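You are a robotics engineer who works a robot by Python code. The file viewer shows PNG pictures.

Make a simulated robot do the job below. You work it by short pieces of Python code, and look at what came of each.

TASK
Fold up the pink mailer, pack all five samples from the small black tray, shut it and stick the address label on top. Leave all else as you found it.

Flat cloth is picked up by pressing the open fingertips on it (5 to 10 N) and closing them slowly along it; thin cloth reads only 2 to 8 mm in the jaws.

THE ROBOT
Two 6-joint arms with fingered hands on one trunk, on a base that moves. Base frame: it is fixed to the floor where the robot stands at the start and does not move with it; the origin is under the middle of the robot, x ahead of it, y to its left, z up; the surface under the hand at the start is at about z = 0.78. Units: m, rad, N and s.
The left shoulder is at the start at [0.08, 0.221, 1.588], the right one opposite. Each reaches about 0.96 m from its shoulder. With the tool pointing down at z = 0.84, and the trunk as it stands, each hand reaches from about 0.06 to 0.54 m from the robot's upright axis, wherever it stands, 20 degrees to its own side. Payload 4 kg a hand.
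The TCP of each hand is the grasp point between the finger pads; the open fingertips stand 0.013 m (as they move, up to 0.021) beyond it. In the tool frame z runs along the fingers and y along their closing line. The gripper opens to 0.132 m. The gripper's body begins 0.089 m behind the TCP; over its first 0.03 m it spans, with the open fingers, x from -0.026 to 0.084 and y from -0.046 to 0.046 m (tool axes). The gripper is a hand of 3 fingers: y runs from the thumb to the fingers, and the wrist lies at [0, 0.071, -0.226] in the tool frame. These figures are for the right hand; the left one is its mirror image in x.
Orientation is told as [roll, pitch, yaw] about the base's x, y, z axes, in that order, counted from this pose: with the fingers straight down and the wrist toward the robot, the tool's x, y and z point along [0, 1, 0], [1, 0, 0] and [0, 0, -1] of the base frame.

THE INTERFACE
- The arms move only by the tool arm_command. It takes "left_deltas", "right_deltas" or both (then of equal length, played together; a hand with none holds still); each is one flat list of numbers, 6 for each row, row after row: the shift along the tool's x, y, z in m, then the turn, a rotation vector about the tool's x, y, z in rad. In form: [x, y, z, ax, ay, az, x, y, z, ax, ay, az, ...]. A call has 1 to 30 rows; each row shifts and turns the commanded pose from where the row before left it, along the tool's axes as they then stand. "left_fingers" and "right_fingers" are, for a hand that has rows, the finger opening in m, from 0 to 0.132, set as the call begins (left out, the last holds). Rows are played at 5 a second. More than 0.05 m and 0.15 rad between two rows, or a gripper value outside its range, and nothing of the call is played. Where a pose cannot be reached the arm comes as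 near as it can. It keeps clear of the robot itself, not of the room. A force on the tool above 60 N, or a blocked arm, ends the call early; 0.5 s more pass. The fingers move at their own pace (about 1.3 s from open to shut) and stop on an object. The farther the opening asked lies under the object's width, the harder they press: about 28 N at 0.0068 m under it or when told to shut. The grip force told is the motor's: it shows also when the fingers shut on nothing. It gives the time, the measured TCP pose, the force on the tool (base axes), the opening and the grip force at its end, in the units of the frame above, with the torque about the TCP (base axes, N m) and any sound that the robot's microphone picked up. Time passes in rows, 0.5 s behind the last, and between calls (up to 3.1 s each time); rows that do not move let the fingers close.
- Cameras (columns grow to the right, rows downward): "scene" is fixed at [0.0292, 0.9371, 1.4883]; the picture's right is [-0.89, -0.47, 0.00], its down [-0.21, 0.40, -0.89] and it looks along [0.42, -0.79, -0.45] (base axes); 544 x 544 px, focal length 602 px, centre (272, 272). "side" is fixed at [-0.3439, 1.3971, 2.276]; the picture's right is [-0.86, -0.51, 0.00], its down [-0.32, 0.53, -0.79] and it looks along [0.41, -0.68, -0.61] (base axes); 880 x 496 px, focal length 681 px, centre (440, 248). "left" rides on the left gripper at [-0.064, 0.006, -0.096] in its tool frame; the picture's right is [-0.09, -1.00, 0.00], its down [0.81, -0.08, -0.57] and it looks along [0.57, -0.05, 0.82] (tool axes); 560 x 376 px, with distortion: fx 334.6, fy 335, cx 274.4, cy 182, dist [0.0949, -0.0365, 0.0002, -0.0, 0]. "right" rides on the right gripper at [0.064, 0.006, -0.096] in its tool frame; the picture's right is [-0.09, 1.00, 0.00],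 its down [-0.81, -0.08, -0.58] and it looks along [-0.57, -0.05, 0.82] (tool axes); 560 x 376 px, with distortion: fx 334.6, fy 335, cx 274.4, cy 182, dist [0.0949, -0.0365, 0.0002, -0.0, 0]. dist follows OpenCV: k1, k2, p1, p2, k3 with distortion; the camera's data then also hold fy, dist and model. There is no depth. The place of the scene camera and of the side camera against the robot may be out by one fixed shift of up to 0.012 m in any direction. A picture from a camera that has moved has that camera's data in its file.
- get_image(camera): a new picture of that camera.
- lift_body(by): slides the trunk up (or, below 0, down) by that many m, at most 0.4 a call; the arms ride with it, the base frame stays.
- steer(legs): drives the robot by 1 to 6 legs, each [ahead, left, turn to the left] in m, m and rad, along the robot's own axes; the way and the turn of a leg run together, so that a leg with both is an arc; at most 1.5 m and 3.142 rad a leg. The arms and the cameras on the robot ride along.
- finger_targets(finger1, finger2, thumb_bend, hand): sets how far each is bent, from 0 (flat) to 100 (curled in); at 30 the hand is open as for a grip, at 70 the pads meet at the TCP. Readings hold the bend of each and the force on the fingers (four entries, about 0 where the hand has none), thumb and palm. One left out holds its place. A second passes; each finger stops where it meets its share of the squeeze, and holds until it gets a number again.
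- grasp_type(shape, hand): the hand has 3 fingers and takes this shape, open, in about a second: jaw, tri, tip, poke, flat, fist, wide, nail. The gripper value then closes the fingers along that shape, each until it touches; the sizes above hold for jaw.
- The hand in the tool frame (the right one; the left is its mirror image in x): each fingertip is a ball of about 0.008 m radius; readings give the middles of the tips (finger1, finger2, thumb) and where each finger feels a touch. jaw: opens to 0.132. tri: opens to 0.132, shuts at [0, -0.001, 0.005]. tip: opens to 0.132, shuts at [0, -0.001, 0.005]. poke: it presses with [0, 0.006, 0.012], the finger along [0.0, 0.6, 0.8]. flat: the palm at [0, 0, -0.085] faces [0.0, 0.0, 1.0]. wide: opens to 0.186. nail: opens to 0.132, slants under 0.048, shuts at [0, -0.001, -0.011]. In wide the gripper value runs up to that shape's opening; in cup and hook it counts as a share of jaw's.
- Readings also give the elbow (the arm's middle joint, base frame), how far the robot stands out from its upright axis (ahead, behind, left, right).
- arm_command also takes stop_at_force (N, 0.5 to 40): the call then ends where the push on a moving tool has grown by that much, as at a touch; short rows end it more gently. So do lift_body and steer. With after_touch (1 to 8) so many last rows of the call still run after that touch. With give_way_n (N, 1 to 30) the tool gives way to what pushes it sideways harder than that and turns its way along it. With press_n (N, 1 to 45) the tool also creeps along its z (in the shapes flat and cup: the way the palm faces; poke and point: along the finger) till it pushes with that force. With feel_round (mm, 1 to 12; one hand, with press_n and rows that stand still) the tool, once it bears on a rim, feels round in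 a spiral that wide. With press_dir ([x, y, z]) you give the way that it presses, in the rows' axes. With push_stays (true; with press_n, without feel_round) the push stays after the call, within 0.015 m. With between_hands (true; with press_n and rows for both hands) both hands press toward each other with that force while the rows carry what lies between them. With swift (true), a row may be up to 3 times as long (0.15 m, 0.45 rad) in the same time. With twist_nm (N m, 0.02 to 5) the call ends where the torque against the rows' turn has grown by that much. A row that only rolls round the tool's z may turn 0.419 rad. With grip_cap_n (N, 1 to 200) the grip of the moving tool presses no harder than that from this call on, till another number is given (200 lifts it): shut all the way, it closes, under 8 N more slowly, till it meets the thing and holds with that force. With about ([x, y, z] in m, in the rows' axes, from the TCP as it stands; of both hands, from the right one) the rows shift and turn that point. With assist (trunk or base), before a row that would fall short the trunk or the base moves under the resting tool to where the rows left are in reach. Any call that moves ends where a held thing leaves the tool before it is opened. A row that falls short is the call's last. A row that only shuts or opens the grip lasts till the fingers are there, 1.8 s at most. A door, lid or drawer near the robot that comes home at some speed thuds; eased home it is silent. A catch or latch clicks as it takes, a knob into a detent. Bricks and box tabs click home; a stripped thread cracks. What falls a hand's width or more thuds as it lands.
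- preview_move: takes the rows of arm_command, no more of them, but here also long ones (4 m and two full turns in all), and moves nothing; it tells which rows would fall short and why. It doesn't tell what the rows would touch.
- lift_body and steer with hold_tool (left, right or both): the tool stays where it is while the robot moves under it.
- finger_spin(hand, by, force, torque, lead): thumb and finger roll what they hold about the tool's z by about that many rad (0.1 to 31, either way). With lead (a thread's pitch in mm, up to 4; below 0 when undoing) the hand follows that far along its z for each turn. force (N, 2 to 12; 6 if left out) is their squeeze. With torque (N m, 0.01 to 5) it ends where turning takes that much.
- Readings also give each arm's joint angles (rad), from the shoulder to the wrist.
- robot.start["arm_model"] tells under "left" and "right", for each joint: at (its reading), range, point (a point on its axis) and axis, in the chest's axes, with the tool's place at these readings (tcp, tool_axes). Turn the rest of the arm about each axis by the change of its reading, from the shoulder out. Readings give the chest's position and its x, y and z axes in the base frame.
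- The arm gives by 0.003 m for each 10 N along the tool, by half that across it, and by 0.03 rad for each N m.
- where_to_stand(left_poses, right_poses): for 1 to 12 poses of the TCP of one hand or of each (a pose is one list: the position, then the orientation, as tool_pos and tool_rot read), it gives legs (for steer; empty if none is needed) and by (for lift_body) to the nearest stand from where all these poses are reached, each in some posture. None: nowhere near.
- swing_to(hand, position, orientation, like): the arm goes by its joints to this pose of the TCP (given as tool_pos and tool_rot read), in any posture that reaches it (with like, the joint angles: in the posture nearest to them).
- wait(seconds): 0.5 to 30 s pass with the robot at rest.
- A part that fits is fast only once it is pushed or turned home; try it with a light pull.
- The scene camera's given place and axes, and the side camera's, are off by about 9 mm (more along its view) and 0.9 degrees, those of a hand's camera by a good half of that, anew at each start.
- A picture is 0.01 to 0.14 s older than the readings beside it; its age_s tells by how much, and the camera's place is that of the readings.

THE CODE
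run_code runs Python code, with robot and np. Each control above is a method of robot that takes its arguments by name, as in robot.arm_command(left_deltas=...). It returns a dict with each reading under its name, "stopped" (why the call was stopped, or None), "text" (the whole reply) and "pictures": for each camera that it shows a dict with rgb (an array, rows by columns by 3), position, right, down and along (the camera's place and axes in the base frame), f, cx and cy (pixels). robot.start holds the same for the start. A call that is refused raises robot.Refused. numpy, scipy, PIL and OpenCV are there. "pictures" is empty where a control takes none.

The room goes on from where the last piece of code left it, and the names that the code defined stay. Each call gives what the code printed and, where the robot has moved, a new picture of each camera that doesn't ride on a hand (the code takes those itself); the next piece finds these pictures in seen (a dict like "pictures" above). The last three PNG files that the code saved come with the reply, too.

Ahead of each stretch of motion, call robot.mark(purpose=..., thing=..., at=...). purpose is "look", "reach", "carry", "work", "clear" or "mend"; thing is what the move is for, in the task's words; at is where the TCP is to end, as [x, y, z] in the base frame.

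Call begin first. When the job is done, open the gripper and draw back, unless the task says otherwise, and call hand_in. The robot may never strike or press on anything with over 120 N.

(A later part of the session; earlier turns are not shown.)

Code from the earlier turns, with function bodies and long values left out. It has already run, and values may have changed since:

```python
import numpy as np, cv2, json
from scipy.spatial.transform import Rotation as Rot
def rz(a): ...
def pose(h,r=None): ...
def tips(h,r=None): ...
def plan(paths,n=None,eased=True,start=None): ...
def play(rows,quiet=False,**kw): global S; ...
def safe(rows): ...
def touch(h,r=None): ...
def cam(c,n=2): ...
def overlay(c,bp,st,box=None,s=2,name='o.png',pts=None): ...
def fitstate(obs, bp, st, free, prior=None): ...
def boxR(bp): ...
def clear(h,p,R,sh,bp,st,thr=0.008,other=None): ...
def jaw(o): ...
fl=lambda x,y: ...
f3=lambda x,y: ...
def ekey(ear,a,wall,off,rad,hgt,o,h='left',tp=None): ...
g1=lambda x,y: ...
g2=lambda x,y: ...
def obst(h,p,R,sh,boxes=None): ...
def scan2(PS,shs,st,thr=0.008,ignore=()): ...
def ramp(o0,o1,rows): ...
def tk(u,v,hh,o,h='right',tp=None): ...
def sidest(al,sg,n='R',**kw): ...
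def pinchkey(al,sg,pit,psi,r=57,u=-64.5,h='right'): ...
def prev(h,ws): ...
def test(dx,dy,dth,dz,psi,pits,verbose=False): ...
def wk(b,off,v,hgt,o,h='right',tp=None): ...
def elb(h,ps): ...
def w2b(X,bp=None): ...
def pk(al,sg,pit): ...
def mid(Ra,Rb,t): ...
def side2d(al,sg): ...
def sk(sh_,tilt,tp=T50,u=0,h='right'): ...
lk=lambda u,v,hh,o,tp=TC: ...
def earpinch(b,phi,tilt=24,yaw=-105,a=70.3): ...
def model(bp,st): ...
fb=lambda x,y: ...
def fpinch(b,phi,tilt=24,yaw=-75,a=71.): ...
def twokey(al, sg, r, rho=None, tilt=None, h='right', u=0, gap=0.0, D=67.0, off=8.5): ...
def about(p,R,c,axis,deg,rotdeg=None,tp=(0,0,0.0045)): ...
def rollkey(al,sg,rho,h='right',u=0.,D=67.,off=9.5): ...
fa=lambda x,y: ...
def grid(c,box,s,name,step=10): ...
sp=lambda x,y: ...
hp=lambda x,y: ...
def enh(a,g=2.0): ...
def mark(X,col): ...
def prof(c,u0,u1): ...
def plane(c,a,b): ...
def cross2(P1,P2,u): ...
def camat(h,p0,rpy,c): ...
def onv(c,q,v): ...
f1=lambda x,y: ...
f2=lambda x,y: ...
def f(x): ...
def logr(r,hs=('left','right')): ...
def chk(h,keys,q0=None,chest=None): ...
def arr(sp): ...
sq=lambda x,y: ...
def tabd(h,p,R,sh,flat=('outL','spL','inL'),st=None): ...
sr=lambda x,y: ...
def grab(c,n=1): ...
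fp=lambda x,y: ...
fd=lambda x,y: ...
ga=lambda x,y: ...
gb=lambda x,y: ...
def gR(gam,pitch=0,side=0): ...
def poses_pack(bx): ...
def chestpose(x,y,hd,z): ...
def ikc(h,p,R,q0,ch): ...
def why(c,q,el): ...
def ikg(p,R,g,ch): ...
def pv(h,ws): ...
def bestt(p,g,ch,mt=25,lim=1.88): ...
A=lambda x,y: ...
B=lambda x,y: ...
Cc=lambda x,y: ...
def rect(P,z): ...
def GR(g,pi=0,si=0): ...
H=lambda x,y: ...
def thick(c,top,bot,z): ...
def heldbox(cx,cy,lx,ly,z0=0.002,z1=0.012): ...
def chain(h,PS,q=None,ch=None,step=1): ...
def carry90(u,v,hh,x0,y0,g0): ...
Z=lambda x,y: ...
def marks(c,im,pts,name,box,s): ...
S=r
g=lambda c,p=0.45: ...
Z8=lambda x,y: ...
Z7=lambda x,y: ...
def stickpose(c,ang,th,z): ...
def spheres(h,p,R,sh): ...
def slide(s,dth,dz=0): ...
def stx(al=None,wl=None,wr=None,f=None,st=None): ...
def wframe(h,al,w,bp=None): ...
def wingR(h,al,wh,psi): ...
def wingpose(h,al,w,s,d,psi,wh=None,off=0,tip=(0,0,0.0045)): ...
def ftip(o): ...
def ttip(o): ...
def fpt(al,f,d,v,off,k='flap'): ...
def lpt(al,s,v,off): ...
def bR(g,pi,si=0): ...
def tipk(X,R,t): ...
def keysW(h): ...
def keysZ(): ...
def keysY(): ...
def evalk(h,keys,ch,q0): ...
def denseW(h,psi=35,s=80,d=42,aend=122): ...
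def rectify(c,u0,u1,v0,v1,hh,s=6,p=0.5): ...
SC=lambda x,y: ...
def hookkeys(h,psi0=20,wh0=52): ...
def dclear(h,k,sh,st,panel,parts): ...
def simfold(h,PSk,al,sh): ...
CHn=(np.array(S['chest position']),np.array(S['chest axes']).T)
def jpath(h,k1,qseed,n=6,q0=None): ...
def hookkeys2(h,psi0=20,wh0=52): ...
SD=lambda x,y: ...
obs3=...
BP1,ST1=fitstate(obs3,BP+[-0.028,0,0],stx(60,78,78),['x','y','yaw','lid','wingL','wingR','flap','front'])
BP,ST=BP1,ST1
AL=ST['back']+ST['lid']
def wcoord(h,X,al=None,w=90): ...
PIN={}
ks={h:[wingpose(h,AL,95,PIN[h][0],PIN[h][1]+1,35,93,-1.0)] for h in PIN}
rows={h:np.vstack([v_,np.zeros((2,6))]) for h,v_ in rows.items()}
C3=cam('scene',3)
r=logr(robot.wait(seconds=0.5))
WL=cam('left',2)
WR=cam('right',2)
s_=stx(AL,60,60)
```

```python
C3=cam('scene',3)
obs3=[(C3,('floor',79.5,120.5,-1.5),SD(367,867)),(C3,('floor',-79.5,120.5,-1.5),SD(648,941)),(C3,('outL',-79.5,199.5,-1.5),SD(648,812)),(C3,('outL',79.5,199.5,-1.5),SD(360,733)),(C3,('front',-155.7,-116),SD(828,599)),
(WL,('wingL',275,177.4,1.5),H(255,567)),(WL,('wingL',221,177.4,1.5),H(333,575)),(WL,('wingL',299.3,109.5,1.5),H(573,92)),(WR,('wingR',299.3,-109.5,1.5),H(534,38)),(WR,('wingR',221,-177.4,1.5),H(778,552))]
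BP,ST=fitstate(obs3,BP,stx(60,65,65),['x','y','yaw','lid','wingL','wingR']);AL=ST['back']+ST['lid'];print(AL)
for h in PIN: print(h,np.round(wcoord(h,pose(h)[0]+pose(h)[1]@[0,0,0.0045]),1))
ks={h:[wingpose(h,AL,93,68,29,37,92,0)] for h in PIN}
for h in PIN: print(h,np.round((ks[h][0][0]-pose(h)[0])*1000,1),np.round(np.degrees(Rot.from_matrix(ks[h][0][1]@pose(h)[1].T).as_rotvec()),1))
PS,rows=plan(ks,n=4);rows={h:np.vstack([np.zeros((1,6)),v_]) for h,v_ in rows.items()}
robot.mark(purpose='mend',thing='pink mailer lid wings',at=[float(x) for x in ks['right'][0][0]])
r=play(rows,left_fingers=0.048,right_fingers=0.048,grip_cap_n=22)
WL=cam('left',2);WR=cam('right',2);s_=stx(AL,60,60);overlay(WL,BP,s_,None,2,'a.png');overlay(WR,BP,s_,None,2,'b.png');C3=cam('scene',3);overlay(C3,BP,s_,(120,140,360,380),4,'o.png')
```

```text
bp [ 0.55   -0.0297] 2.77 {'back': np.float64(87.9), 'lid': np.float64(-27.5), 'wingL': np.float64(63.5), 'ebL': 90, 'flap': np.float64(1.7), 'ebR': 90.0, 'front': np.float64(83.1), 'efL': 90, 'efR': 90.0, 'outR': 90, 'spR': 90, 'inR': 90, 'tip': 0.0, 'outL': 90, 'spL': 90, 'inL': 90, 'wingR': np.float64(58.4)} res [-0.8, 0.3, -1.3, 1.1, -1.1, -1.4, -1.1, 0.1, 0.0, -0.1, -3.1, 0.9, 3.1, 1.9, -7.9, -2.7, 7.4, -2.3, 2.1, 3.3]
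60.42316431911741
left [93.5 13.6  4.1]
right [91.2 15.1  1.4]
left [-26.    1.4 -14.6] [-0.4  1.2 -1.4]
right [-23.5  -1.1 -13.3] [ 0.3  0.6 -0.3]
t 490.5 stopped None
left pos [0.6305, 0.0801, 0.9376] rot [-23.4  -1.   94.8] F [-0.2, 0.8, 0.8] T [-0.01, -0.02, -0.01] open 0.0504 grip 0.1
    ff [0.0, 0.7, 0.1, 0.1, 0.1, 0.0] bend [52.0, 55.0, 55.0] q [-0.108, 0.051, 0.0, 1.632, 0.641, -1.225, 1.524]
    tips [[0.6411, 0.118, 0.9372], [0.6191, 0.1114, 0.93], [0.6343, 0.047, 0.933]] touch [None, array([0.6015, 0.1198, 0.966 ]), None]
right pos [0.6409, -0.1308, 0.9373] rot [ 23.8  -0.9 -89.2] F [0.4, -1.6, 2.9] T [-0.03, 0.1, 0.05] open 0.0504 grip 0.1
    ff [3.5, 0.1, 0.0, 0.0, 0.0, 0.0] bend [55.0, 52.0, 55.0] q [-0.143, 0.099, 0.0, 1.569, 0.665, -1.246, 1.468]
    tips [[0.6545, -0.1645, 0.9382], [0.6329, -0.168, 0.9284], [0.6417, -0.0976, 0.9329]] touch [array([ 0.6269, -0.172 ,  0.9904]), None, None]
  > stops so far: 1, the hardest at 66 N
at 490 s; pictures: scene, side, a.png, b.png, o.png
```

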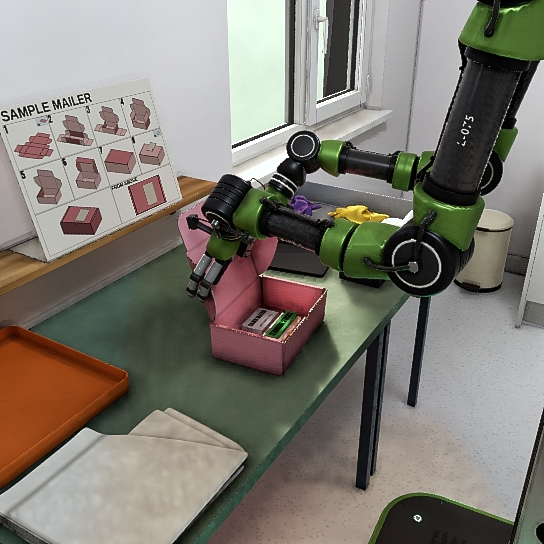

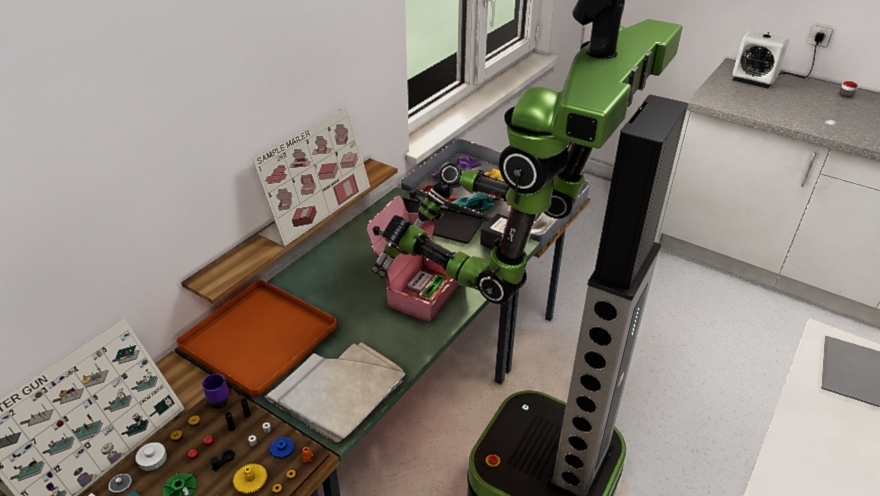

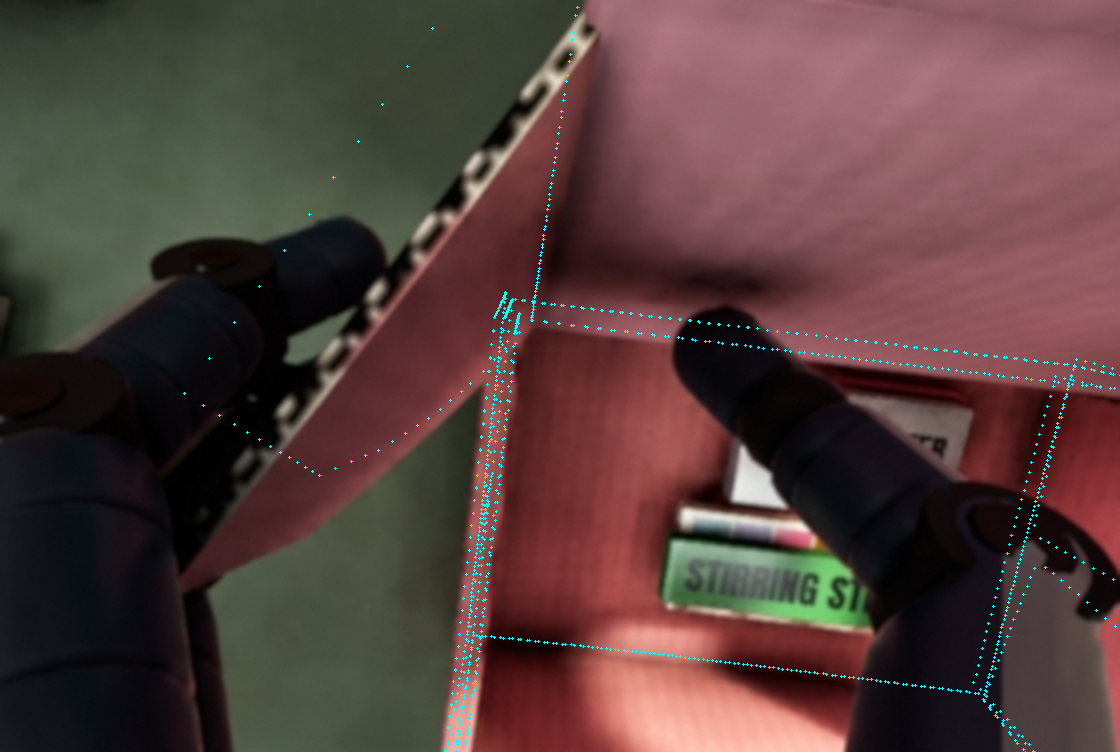

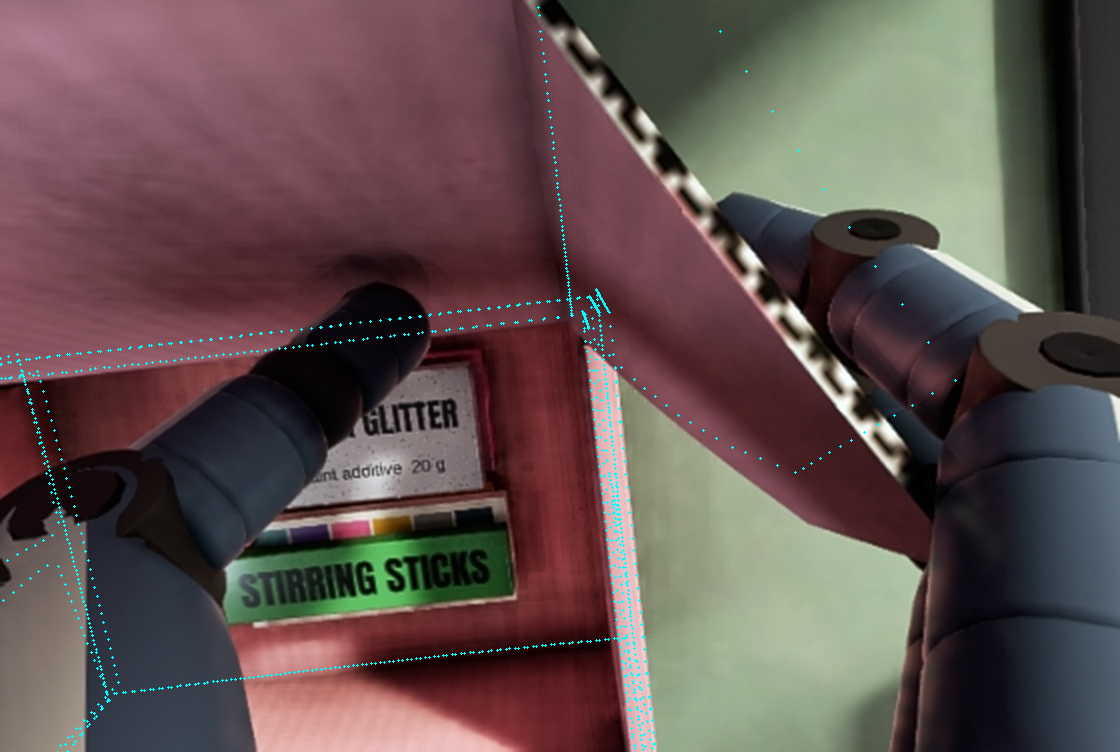

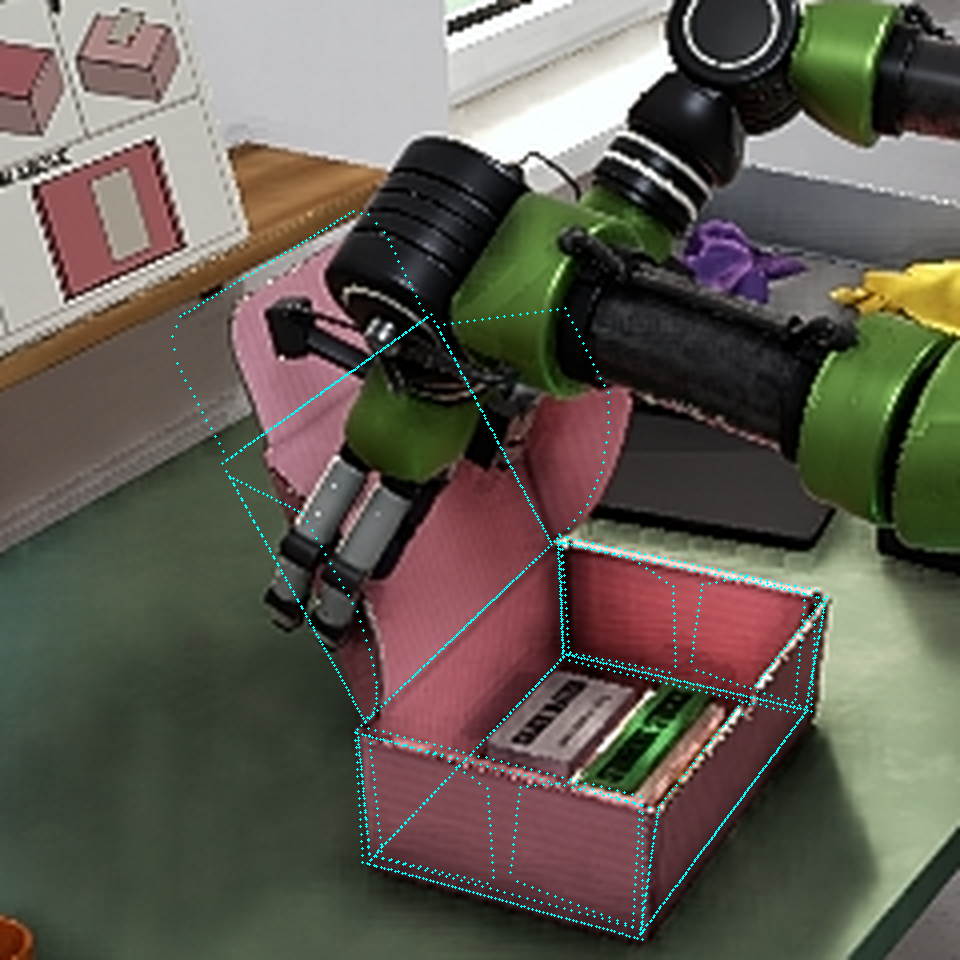

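```python
for h in('left','right'): print(r[h+'_fingertips'],r.get(h+'_touch'))
obs3=[(C3,('floor',79.5,120.5,-1.5),SD(367,867)),(C3,('floor',-79.5,120.5,-1.5),SD(646,940)),(C3,('outL',-79.5,199.5,-1.5),SD(648,812)),(C3,('outL',79.5,199.5,-1.5),SD(360,733)),(C3,('front',-155.7,-116),SD(828,599)),(C3,('lid',306.5,108),SD(266,458)),(C3,('flap',373,97),SD(232,310)),
(WL,('wingL',275,177.4,1.5),H(186,592)),(WL,('wingL',221,177.4,1.5),H(306,537)),(WL,('wingL',299.3,109.5,1.5),H(600,35)),(WR,('wingR',221,-177.4,1.5),H(808,523))]
BP,ST=fitstate(obs3,BP,stx(70,62,60),['x','y','yaw','lid','wingL','wingR']);AL=ST['back']+ST['lid'];print(AL)
_,pt=model(BP,ST)
for h in PIN:
    p,R=pose(h);print(h,np.round(wcoord(h,p+R@[0,0,0.0045]),1),'corner in tool',np.round(R.T@(pt('wingL' if h=='left' else 'wingR',275,177.4*(1 if h=='left' else -1))-p)*1000))
overlay(WL,BP,ST,None,2,'a.png');overlay(WR,BP,ST,None,2,'b.png');0
```

```text
[[-0.0122, 0.0369, 0.0064], [0.0112, 0.032, 0.004], [0.0007, -0.0334, 0.0041]] [None, [0.0125, 0.0425, -0.0356], None]
[[0.0122, 0.0339, 0.005], [-0.0116, 0.0369, 0.0053], [-0.0004, -0.0333, 0.0041]] [[0.0078, 0.0418, -0.0539], None, None]
bp [ 0.5514 -0.0329] 3.62 {'back': np.float64(87.9), 'lid': np.float64(-16.8), 'wingL': np.float64(55.1), 'ebL': 90, 'flap': np.float64(1.7), 'ebR': 90.0, 'front': np.float64(83.1), 'efL': 90, 'efR': 90.0, 'outR': 90, 'spR': 90, 'inR': 90, 'tip': 0.0, 'outL': 90, 'spL': 90, 'inL': 90, 'wingR': np.float64(58.1)} res [-0.1, -0.2, 0.4, 0.2, 0.0, -2.4, -0.4, -0.3, -0.5, -1.2, 0.6, -1.3, 1.1, 2.1, -6.9, 4.1, 6.2, -0.3, 2.8, -2.5, 0.3, 0.4]
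71.04553104141343
left [72.1 16.4  0.2] corner in tool [ -2.  41. -57.]
right [70.9 19.   4.4] corner in tool [  5.  43. -56.]
at 490 s; pictures: a.png, b.png
```

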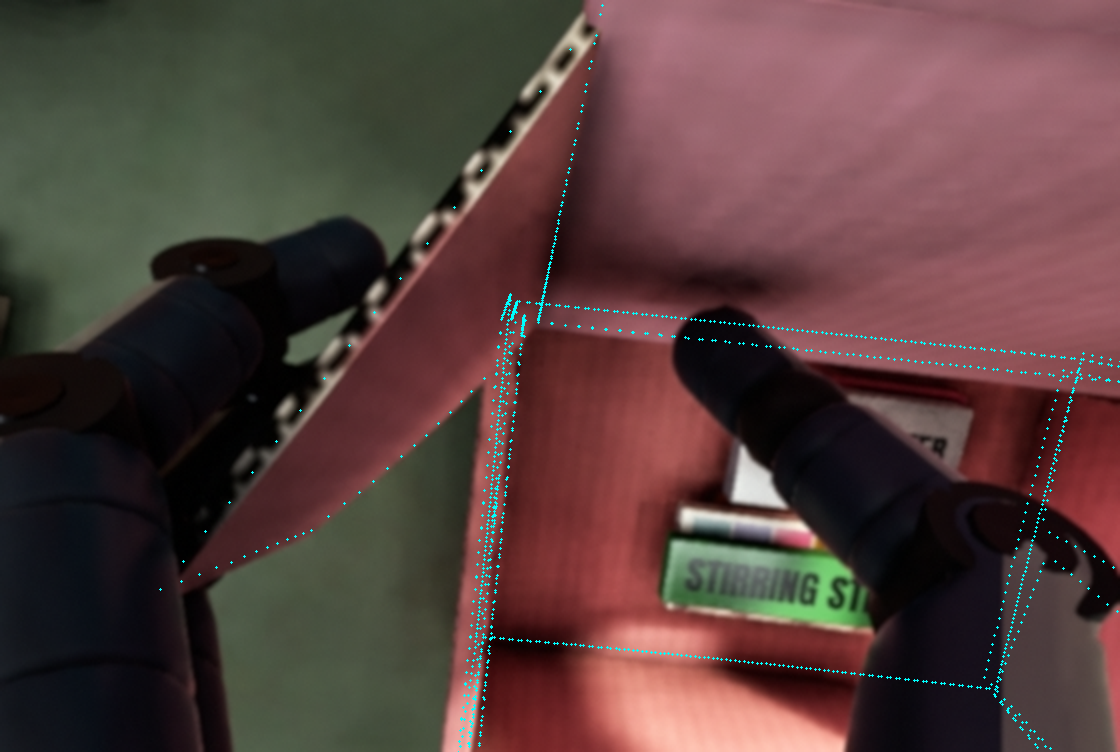

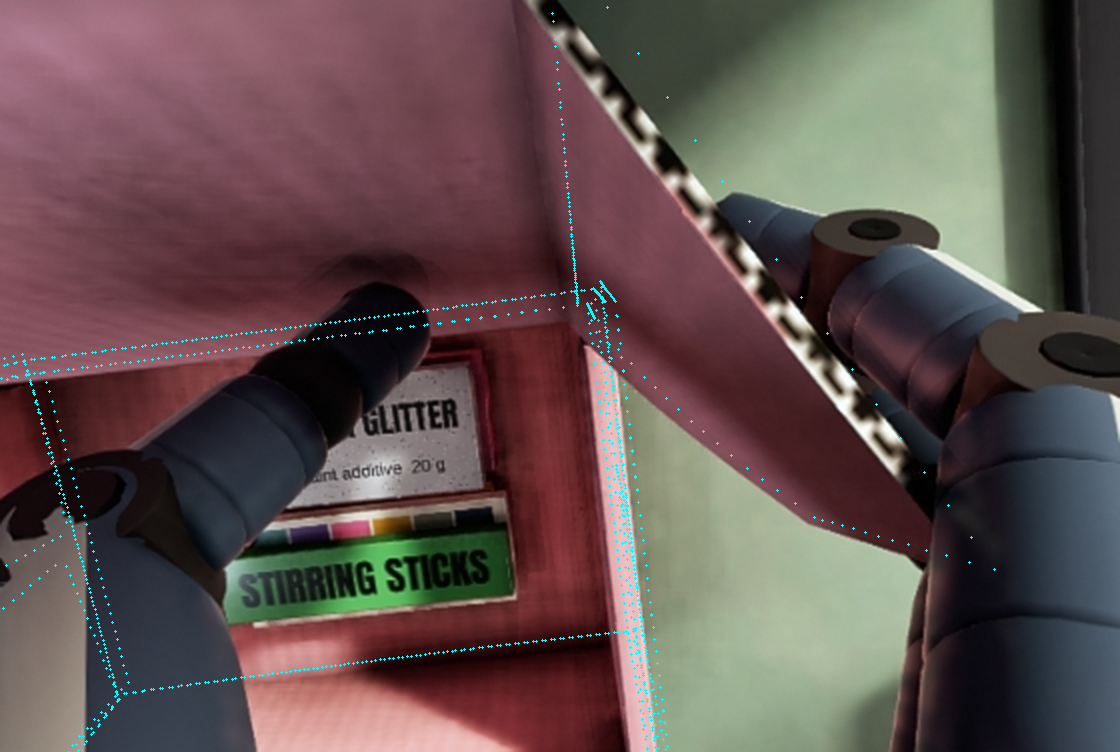

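```python
BP[1]+=0.0022
robot.mark(purpose='work',thing='pink mailer lid wings',at=[float(x) for x in pose('right')[0]])
Z4=np.zeros((4,6))
r=play({'left':Z4,'right':Z4},left_fingers=0.010,right_fingers=0.010,grip_cap_n=24)
for h in('left','right'): print(r[h+'_fingertips'],r.get(h+'_touch'))
WL=cam('left',2);WR=cam('right',2);s_=stx(AL,88,88);overlay(WL,BP,s_,None,2,'a.png');overlay(WR,BP,s_,None,2,'b.png');C3=cam('scene',3);overlay(C3,BP,s_,(120,140,360,380),4,'o.png')
```

```text
t 493.0 stopped None
left pos [0.6303, 0.0831, 0.9399] rot [-23.5  -1.2  94.8] F [-0.3, 4.2, 3.3] T [0.03, 0.01, -0.02] open 0.012 grip 11.3
    ff [3.9, 4.2, 0.1, 0.0, 4.6, 0.0] bend [68.0, 66.0, 80.0] q [-0.106, 0.052, 0.0, 1.632, 0.637, -1.229, 1.525]
    tips [[0.6417, 0.0955, 0.9413], [0.6194, 0.0995, 0.9313], [0.6298, 0.0807, 0.9411]] touch [array([0.6399, 0.0902, 0.941 ]), array([0.6185, 0.0919, 0.9318]), array([0.6306, 0.0877, 0.9401])]
right pos [0.641, -0.1312, 0.9372] rot [ 23.6  -1.1 -89.1] F [0.7, -1.7, 3.5] T [-0.07, 0.03, 0.06] open 0.0129 grip 16.5
    ff [4.5, 7.8, 0.0, 0.1, 9.9, 0.0] bend [69.0, 66.0, 81.0] q [-0.141, 0.101, 0.0, 1.566, 0.665, -1.248, 1.464]
    tips [[0.6528, -0.1421, 0.9392], [0.6318, -0.1477, 0.9287], [0.64, -0.1302, 0.9387]] touch [array([ 0.6503, -0.136 ,  0.9408]), array([ 0.6312, -0.1425,  0.9293]), array([ 0.6426, -0.1363,  0.938 ])]
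  > stops so far: 1, the hardest at 66 N
[[-0.0118, 0.0114, 0.0039], [0.0123, 0.0171, 0.0044], [0.0002, -0.0023, -0.0014]] [[-0.0097, 0.0063, 0.0032], [0.0134, 0.0096, 0.0032], [-0.0007, 0.0046, 0.0002]]
[[0.0114, 0.0111, 0.003], [-0.0122, 0.0162, 0.0043], [-0.0003, -0.001, -0.0018]] [[0.0098, 0.005, 0.0005], [-0.0124, 0.011, 0.0034], [0.0017, 0.0051, 0.0]]
at 493 s; pictures: scene, side, a.png, b.png, o.png
```

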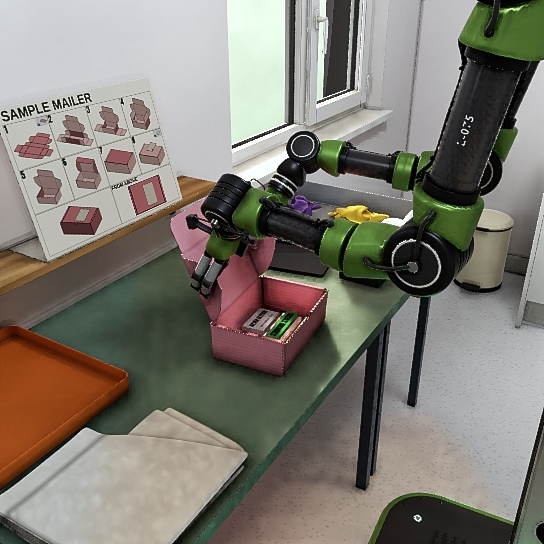

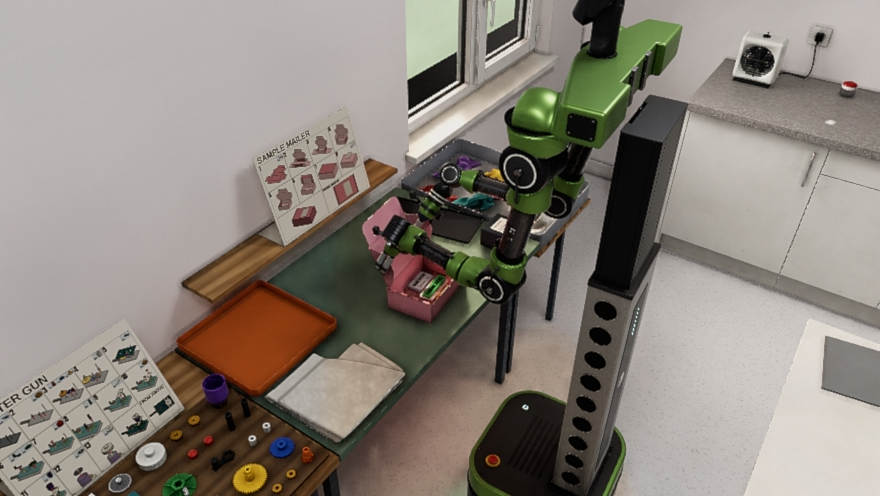

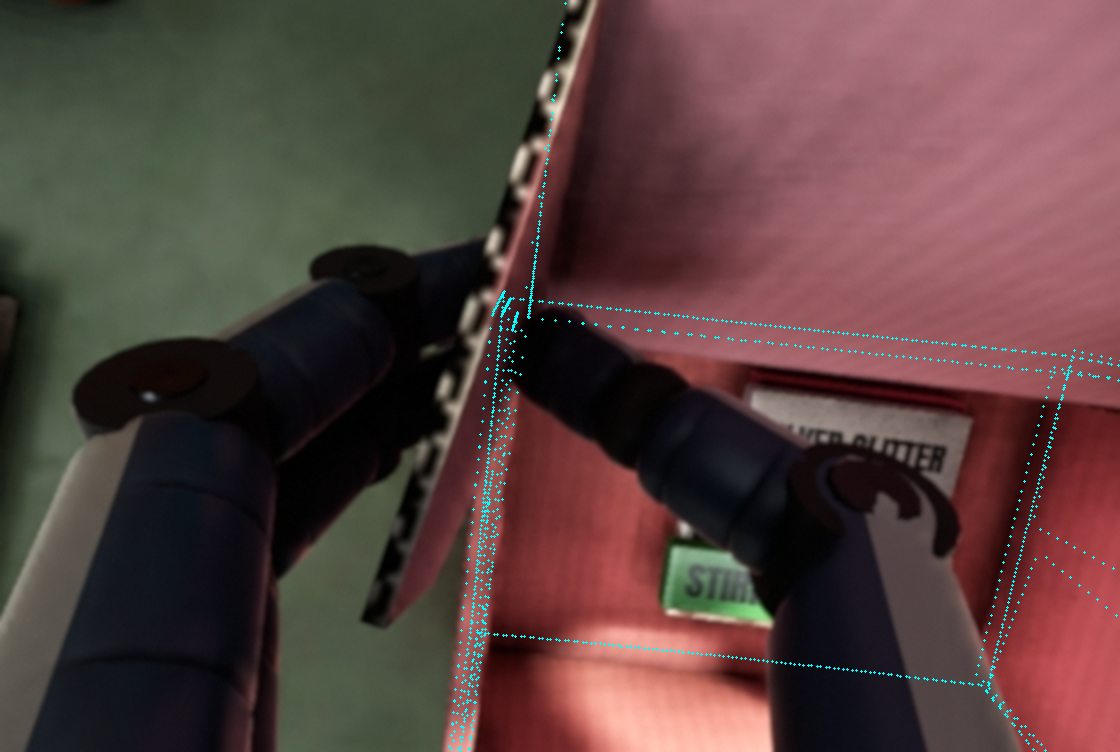

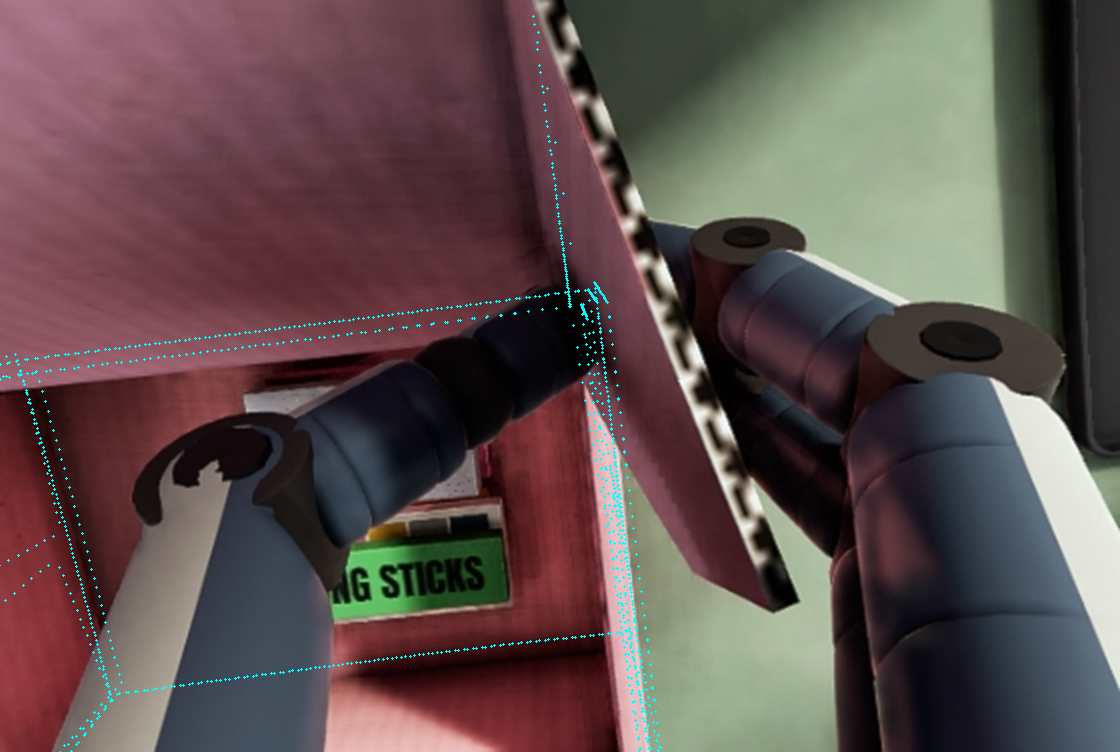

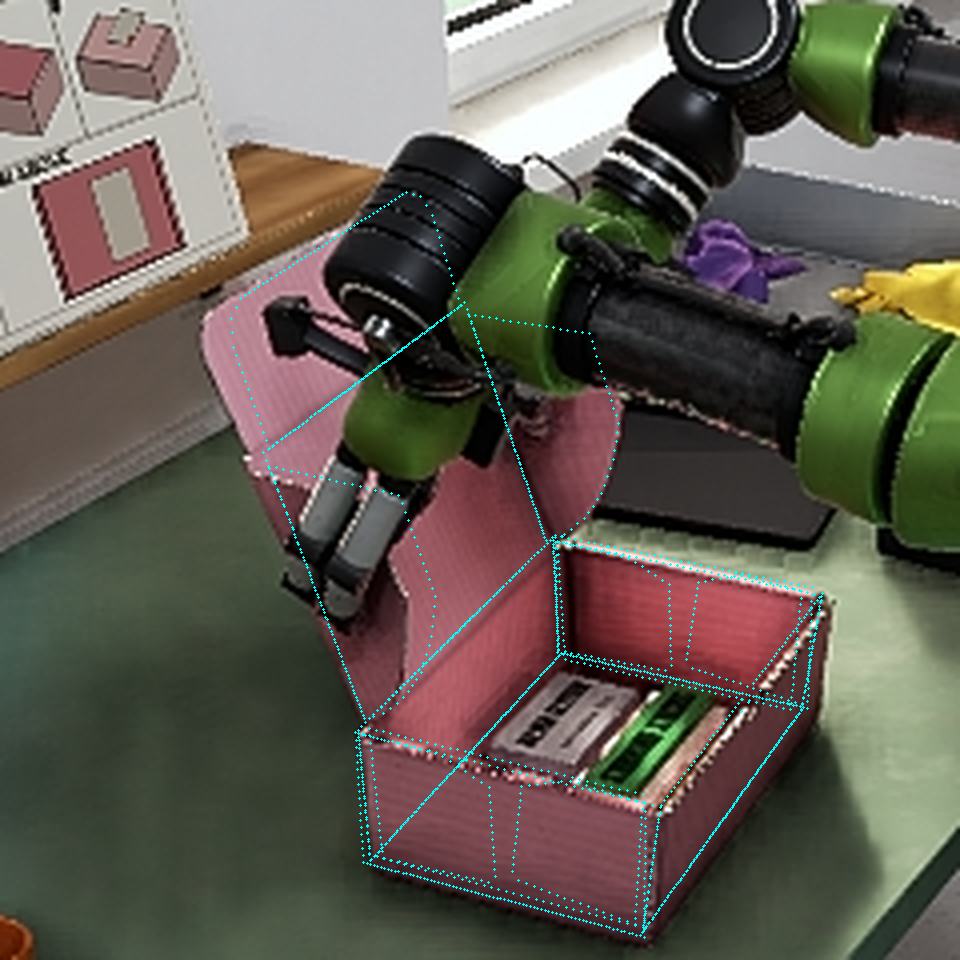

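```python
obs3=[(C3,('floor',79.5,120.5,-1.5),SD(370,868)),(C3,('floor',-79.5,120.5,-1.5),SD(648,942)),(C3,('outL',-79.5,199.5,-1.5),SD(651,813)),(C3,('outL',79.5,199.5,-1.5),SD(362,734)),(C3,('front',-155.7,-116),SD(832,600)),(C3,('lid',306.5,108),SD(245,459)),(C3,('flap',373,97),SD(204,318)),
(WL,('wingL',275,177.4,1.5),H(387,627)),(WL,('wingL',221,177.4,1.5),H(434,582)),(WR,('wingR',221,-177.4,1.5),H(694,571)),(WR,('wingR',275,-177.4,1.5),H(775,610))]
BP,ST=fitstate(obs3,BP,stx(66,78,78),['x','y','yaw','lid','wingL','wingR']);AL=ST['back']+ST['lid'];print(AL)
PP={}
for h in PIN:
    tc=touch(h,S);P=(tc[0]+tc[1])/4+tc[2]/2;p,R=pose(h);w0=ST['wingL' if h=='left' else 'wingR']
    PP[h]=R.T@(P-p);O,s_,d_,n_=wframe(h,AL,w0)
    print(h,np.round(wcoord(h,P,AL,w0),1),np.round(PP[h]*1000,1),'psi',np.degrees(np.arctan2(-R[:,2]@s_,-R[:,2]@d_)),'v',w2b(P))
overlay(WL,BP,ST,None,2,'a.png');overlay(WR,BP,ST,None,2,'b.png');0
```

```text
bp [ 0.5476 -0.0298] 3.29 {'back': np.float64(87.9), 'lid': np.float64(-22.4), 'wingL': np.float64(79.4), 'ebL': 90, 'flap': np.float64(1.7), 'ebR': 90.0, 'front': np.float64(83.1), 'efL': 90, 'efR': 90.0, 'outR': 90, 'spR': 90, 'inR': 90, 'tip': 0.0, 'outL': 90, 'spL': 90, 'inL': 90, 'wingR': np.float64(75.0)} res [-0.3, 0.6, 0.5, 1.1, -0.1, -1.4, -0.3, 0.4, -0.3, -0.4, 0.8, 0.5, 0.5, 2.9, -0.7, -0.1, 1.3, -0.4, 0.5, -0.1, -0.2, 0.2]
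65.51204694220228
left [75.  24.9 -1.7] [0.6 6.3 1.7] psi 42.69563190442163 v [ 89.  114.3 158.2]
right [72.9 25.1  1.4] [0.2 6.6 1. ] psi 43.3173967382362 v [  87.7 -113.2  156.5]
at 493 s; pictures: a.png, b.png
```

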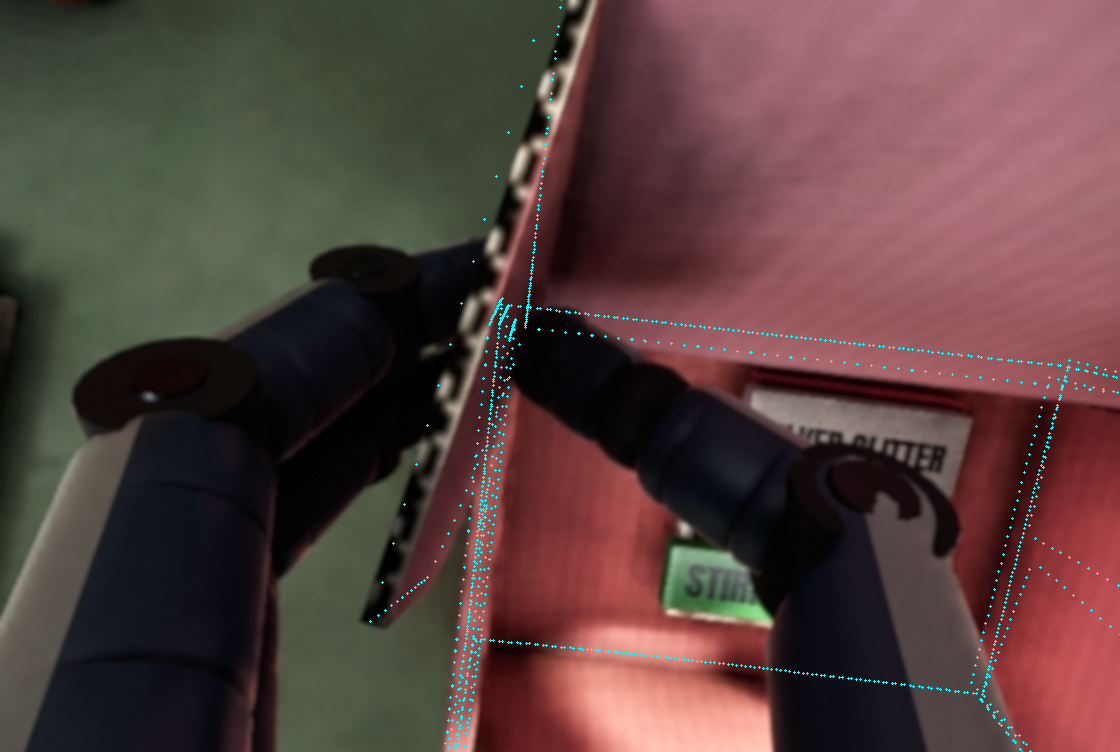

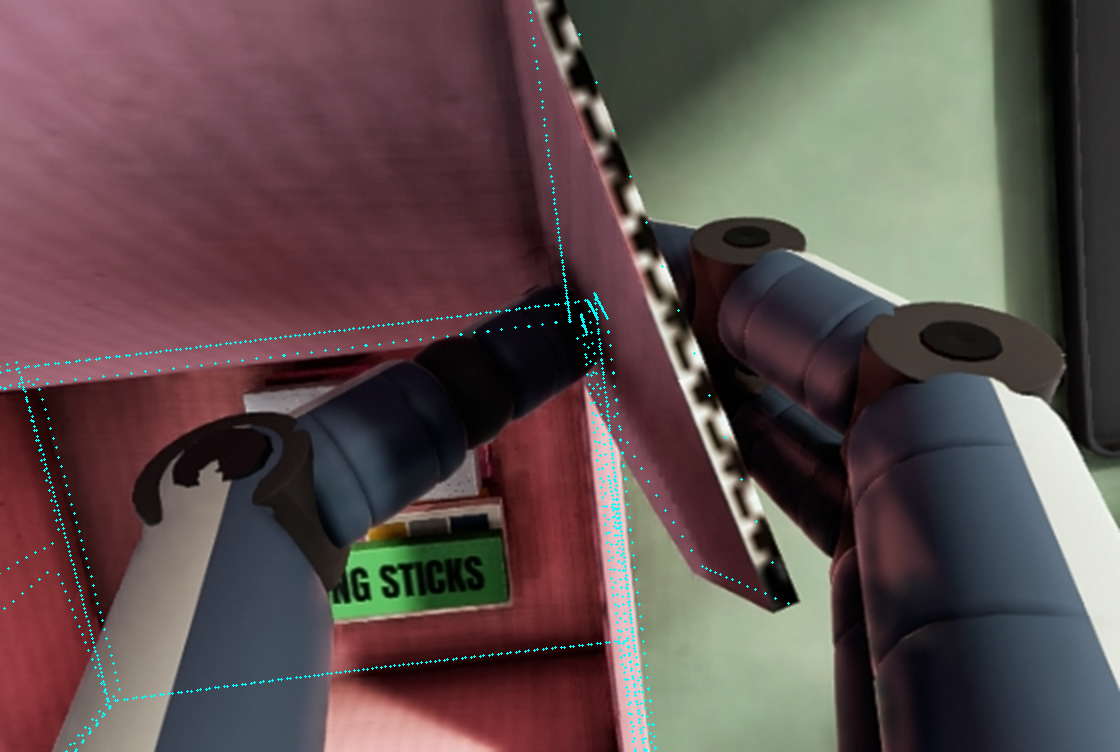

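```python
def lidrot(k,da,bp=None,shift=(0,0,0)):
    _,pt=model(BP if bp is None else bp,ST);c=pt('lid',156,0);Q=Rot.from_rotvec(-boxR(BP)[:,1]*np.radians(da)).as_matrix()
    return c+Q@(k[0]-c)+np.array(shift),Q@k[1]
def wingin(h,k,dv,dw,al):
    sg=1 if h=='left' else -1;O,s_,d_,n_=wframe(h,al,80);p,R=k;P=p+R@PP[h]
    R2=Rot.from_rotvec(s_*sg*np.radians(dw)).as_matrix()@R
    return P-sg*boxR(BP)[:,1]*dv/1000-R2@PP[h],R2
K0={h:wingin(h,(pose(h)[0]-0.0006*pose(h)[1][:,2],pose(h)[1]),8.5,7,AL) for h in PIN}
Kh={h:wingin(h,pose(h),5,4,AL) for h in PIN}
full={h:[lidrot(Kh[h],6)]+[lidrot(K0[h],a-AL) for a in(80,88,96,104,112,119,126)] for h in PIN}
PS,rows=plan(full,n=14);print(len(rows['left']),safe(rows))
for h in PIN:
    o=chain(h,PS);print([(t[0],round(t[1])) for t in o if t[1]>1]);print(w2b(PS[h][-1][0]),np.round(PS[h][-1][1][:,2],2))
    print(clear(h,*PS[h][-1],jaw(0.005),BP,stx(126,93,93),thr=0.015))
```

```text
preview: left hand would fall short: row 14 (row 14: joint 4 at its end (1 is at the shoulder); short by 0.003 m and 0.035 rad; another posture of the arm reaches the last pose; with assist the robot looks for a place from which the rows are in reach)
left fingertips at the last pose, as now bent (base frame): [[0.56, 0.082, 0.917], [0.557, 0.083, 0.892], [0.556, 0.066, 0.906]]
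right fingertips at the last pose, as now bent (base frame): [[0.574, -0.138, 0.914], [0.572, -0.141, 0.89], [0.569, -0.125, 0.904]]
14 False
  ik worst row 10 5 q4 1.54 q6 -0.19 q7 -0.19 el 3 250 | maxstep 0.83 | end 4 q4 1.24 q6 -0.57 q7 -1.20 el 22 244
[(9, 4), (10, 5), (11, 2), (13, 3), (14, 4)]
[ 14.9  99.4 127.8] [ 0.98  0.18 -0.11]
[('f1tip', 'lid', 6.1), ('th', 'wingL', 7.9), ('f2', 'wingL', -3.0), ('thtip', 'wingL', -0.8), ('f1', 'wingL', -1.4), ('f2tip', 'wingL', -6.4), ('f1tip', 'wingL', -7.9)]
  ik worst row 10 1 q4 1.50 q6 -0.32 q7 -0.06 el 15 -239 | maxstep 0.52 | end 0 q4 1.19 q6 -0.63 q7 -1.04 el 36 -233
[]
[ 16.4 -98.  125.1] [ 0.99 -0.07 -0.11]
[('f1tip', 'lid', 6.5), ('th', 'wingR', 9.3), ('f2', 'wingR', -4.5), ('thtip', 'wingR', 0.5), ('f1', 'wingR', -2.7), ('f2tip', 'wingR', -4.9), ('f1tip', 'wingR', -6.7)]
at 493 s; pictures: scene, side
```

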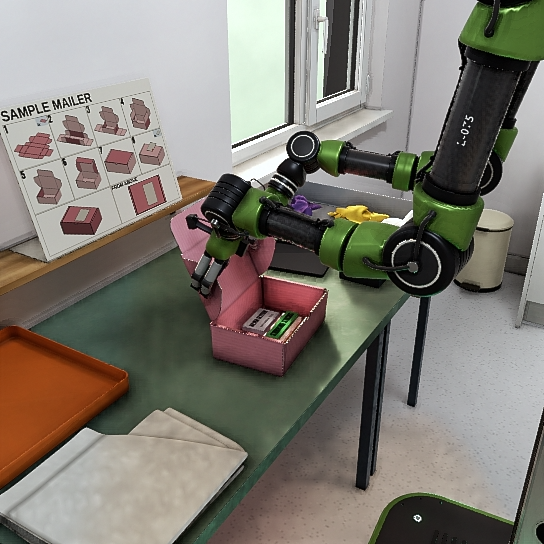

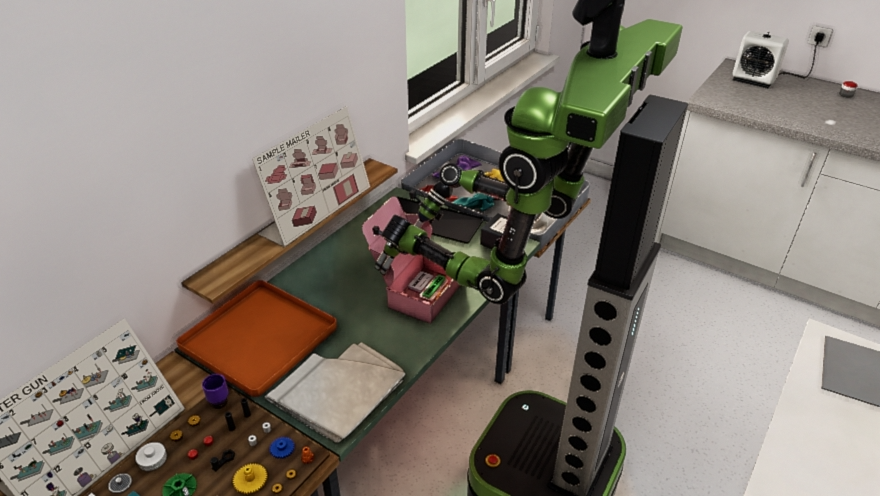

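```python
def yawk(k,deg,shift=(0,0,0)):
    c=np.r_[BP[:2],0.78];Q=rz(deg);return c+Q@(k[0]-c)+np.array(shift),Q@k[1]
for dw,dy,sh in ((0,0,0),(0,-3,0),(-3,-3,0),(-3,-3,0.015)):
    K0={h:wingin(h,(pose(h)[0]-0.0006*pose(h)[1][:,2],pose(h)[1]),8.5,dw,AL) for h in PIN}
    Kh={h:wingin(h,pose(h),5,dw/2,AL) for h in PIN}
    full={h:[yawk(lidrot(Kh[h],6),dy*.2,(sh*.2,0,0))]+[yawk(lidrot(K0[h],a-AL),dy*min(1,(a-AL)/30),(sh*min(1,(a-AL)/30),0,0)) for a in(80,88,96,104,112,119,126)] for h in PIN}
    PS,rows=plan(full,n=14);print(dw,dy,sh)
    for h in PIN:
        q=S[h+'_joint angles'];Q=[]
        for k in PS[h]: c,q,el=ikc(h,*k,q,CHn);Q.append(np.r_[q,el[0]*1000])
        Q=np.array(Q);print('  ',h,'min|q6| %.2f'%abs(Q[:,5]).min(),'q5 max %.2f'%Q[:,4].max(),'maxstep %.2f'%abs(np.diff(Q[:,:7],axis=0)).max(),'el min %d'%Q[:,7].min())
```

```text
0 0 0
   left min|q6| 0.37 q5 max 2.56 maxstep 0.44 el min 1
   right min|q6| 0.50 q5 max 2.35 maxstep 0.34 el min 17
0 -3 0
   left min|q6| 0.46 q5 max 2.38 maxstep 0.37 el min 5
   right min|q6| 0.41 q5 max 2.50 maxstep 0.40 el min 12
-3 -3 0
   left min|q6| 0.54 q5 max 2.25 maxstep 0.33 el min 6
   right min|q6| 0.48 q5 max 2.36 maxstep 0.35 el min 12
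-3 -3 0.015
   left min|q6| 0.55 q5 max 2.23 maxstep 0.32 el min 19
   right min|q6| 0.50 q5 max 2.33 maxstep 0.35 el min 25
at 493 s; pictures: none, as the robot has not moved
```

```python
dw,dy,sh=-2,-2.5,0.010
up=np.array([0,0,0.001])
K0={h:wingin(h,(pose(h)[0]+up,pose(h)[1]),8.5,dw,AL) for h in PIN}
Kh={h:wingin(h,(pose(h)[0]+up,pose(h)[1]),5,dw/2,AL) for h in PIN}
full={h:[yawk(lidrot(Kh[h],6),dy*.2,(sh*.2,0,0))]+[yawk(lidrot(K0[h],a-AL),dy*min(1,(a-AL)/30),(sh*min(1,(a-AL)/30),0,0)) for a in(80,88,96)] for h in PIN}
PS,rows=plan(full,n=9);rows={h:np.vstack([np.zeros((1,6)),v_]) for h,v_ in rows.items()};ok=safe(rows)
if ok:
    robot.mark(purpose='work',thing='pink mailer lid',at=[float(x) for x in PS['right'][-1][0]])
    r=play(rows,left_fingers=0.0,right_fingers=0.0,grip_cap_n=22)
    for h in('left','right'): print(r[h+'_fingertips'],r.get(h+'_touch'))
    BP=BP+[sh,0,np.radians(dy)];ST=stx(96,93,93)
    WL=cam('left',2);WR=cam('right',2);overlay(WL,BP,ST,None,2,'a.png');overlay(WR,BP,ST,None,2,'b.png');C3=cam('scene',3);overlay(C3,BP,ST,(120,140,360,380),4,'o.png')
```

```text
t 495.6 stopped None
left pos [0.6039, 0.0705, 0.9339] rot [-53.9  -0.5  91. ] F [-0.5, 8.6, 3.4] T [0.03, 0.05, 0.18] open 0.0118 grip 22.1
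    ff [12.8, 7.3, 0.0, 0.0, 11.6, 0.0] bend [67.0, 67.0, 81.0] q [-0.161, -0.225, 0.0, 1.677, 0.953, -0.693, 0.859]
    tips [[0.6146, 0.0841, 0.9413], [0.6001, 0.085, 0.9216], [0.6021, 0.0696, 0.9355]] touch [array([0.6139, 0.0798, 0.9404]), array([0.6001, 0.0789, 0.9227]), array([0.6027, 0.0756, 0.9353])]
right pos [0.605, -0.1274, 0.9324] rot [ 53.9   0.1 -90.1] F [-1.1, -5.9, 5.5] T [-0.08, 0.01, -0.06] open 0.0108 grip 22.1
    ff [8.8, 9.4, 0.0, 0.0, 11.7, 0.1] bend [67.0, 67.0, 80.0] q [-0.208, -0.211, 0.0, 1.66, 0.949, -0.656, 0.881]
    tips [[0.6147, -0.1415, 0.9394], [0.6011, -0.1416, 0.9203], [0.6034, -0.1264, 0.9332]] touch [array([ 0.6155, -0.1352,  0.9386]), array([ 0.6007, -0.1359,  0.9207]), array([ 0.6045, -0.1323,  0.9327])]
  > stops so far: 1, the hardest at 66 N
[[-0.0123, 0.0135, 0.0045], [0.0121, 0.0145, 0.0044], [-0.0002, -0.0009, -0.0024]] [[-0.0112, 0.0092, 0.0044], [0.0113, 0.0084, 0.0037], [-0.0004, 0.0051, -0.0017]]
[[0.0114, 0.0141, 0.0037], [-0.0121, 0.0142, 0.004], [-0.0003, -0.001, -0.0018]] [[0.0112, 0.0078, 0.0049], [-0.012, 0.0085, 0.0034], [0.0, 0.0049, -0.0006]]
at 496 s; pictures: scene, side, a.png, b.png, o.png
```

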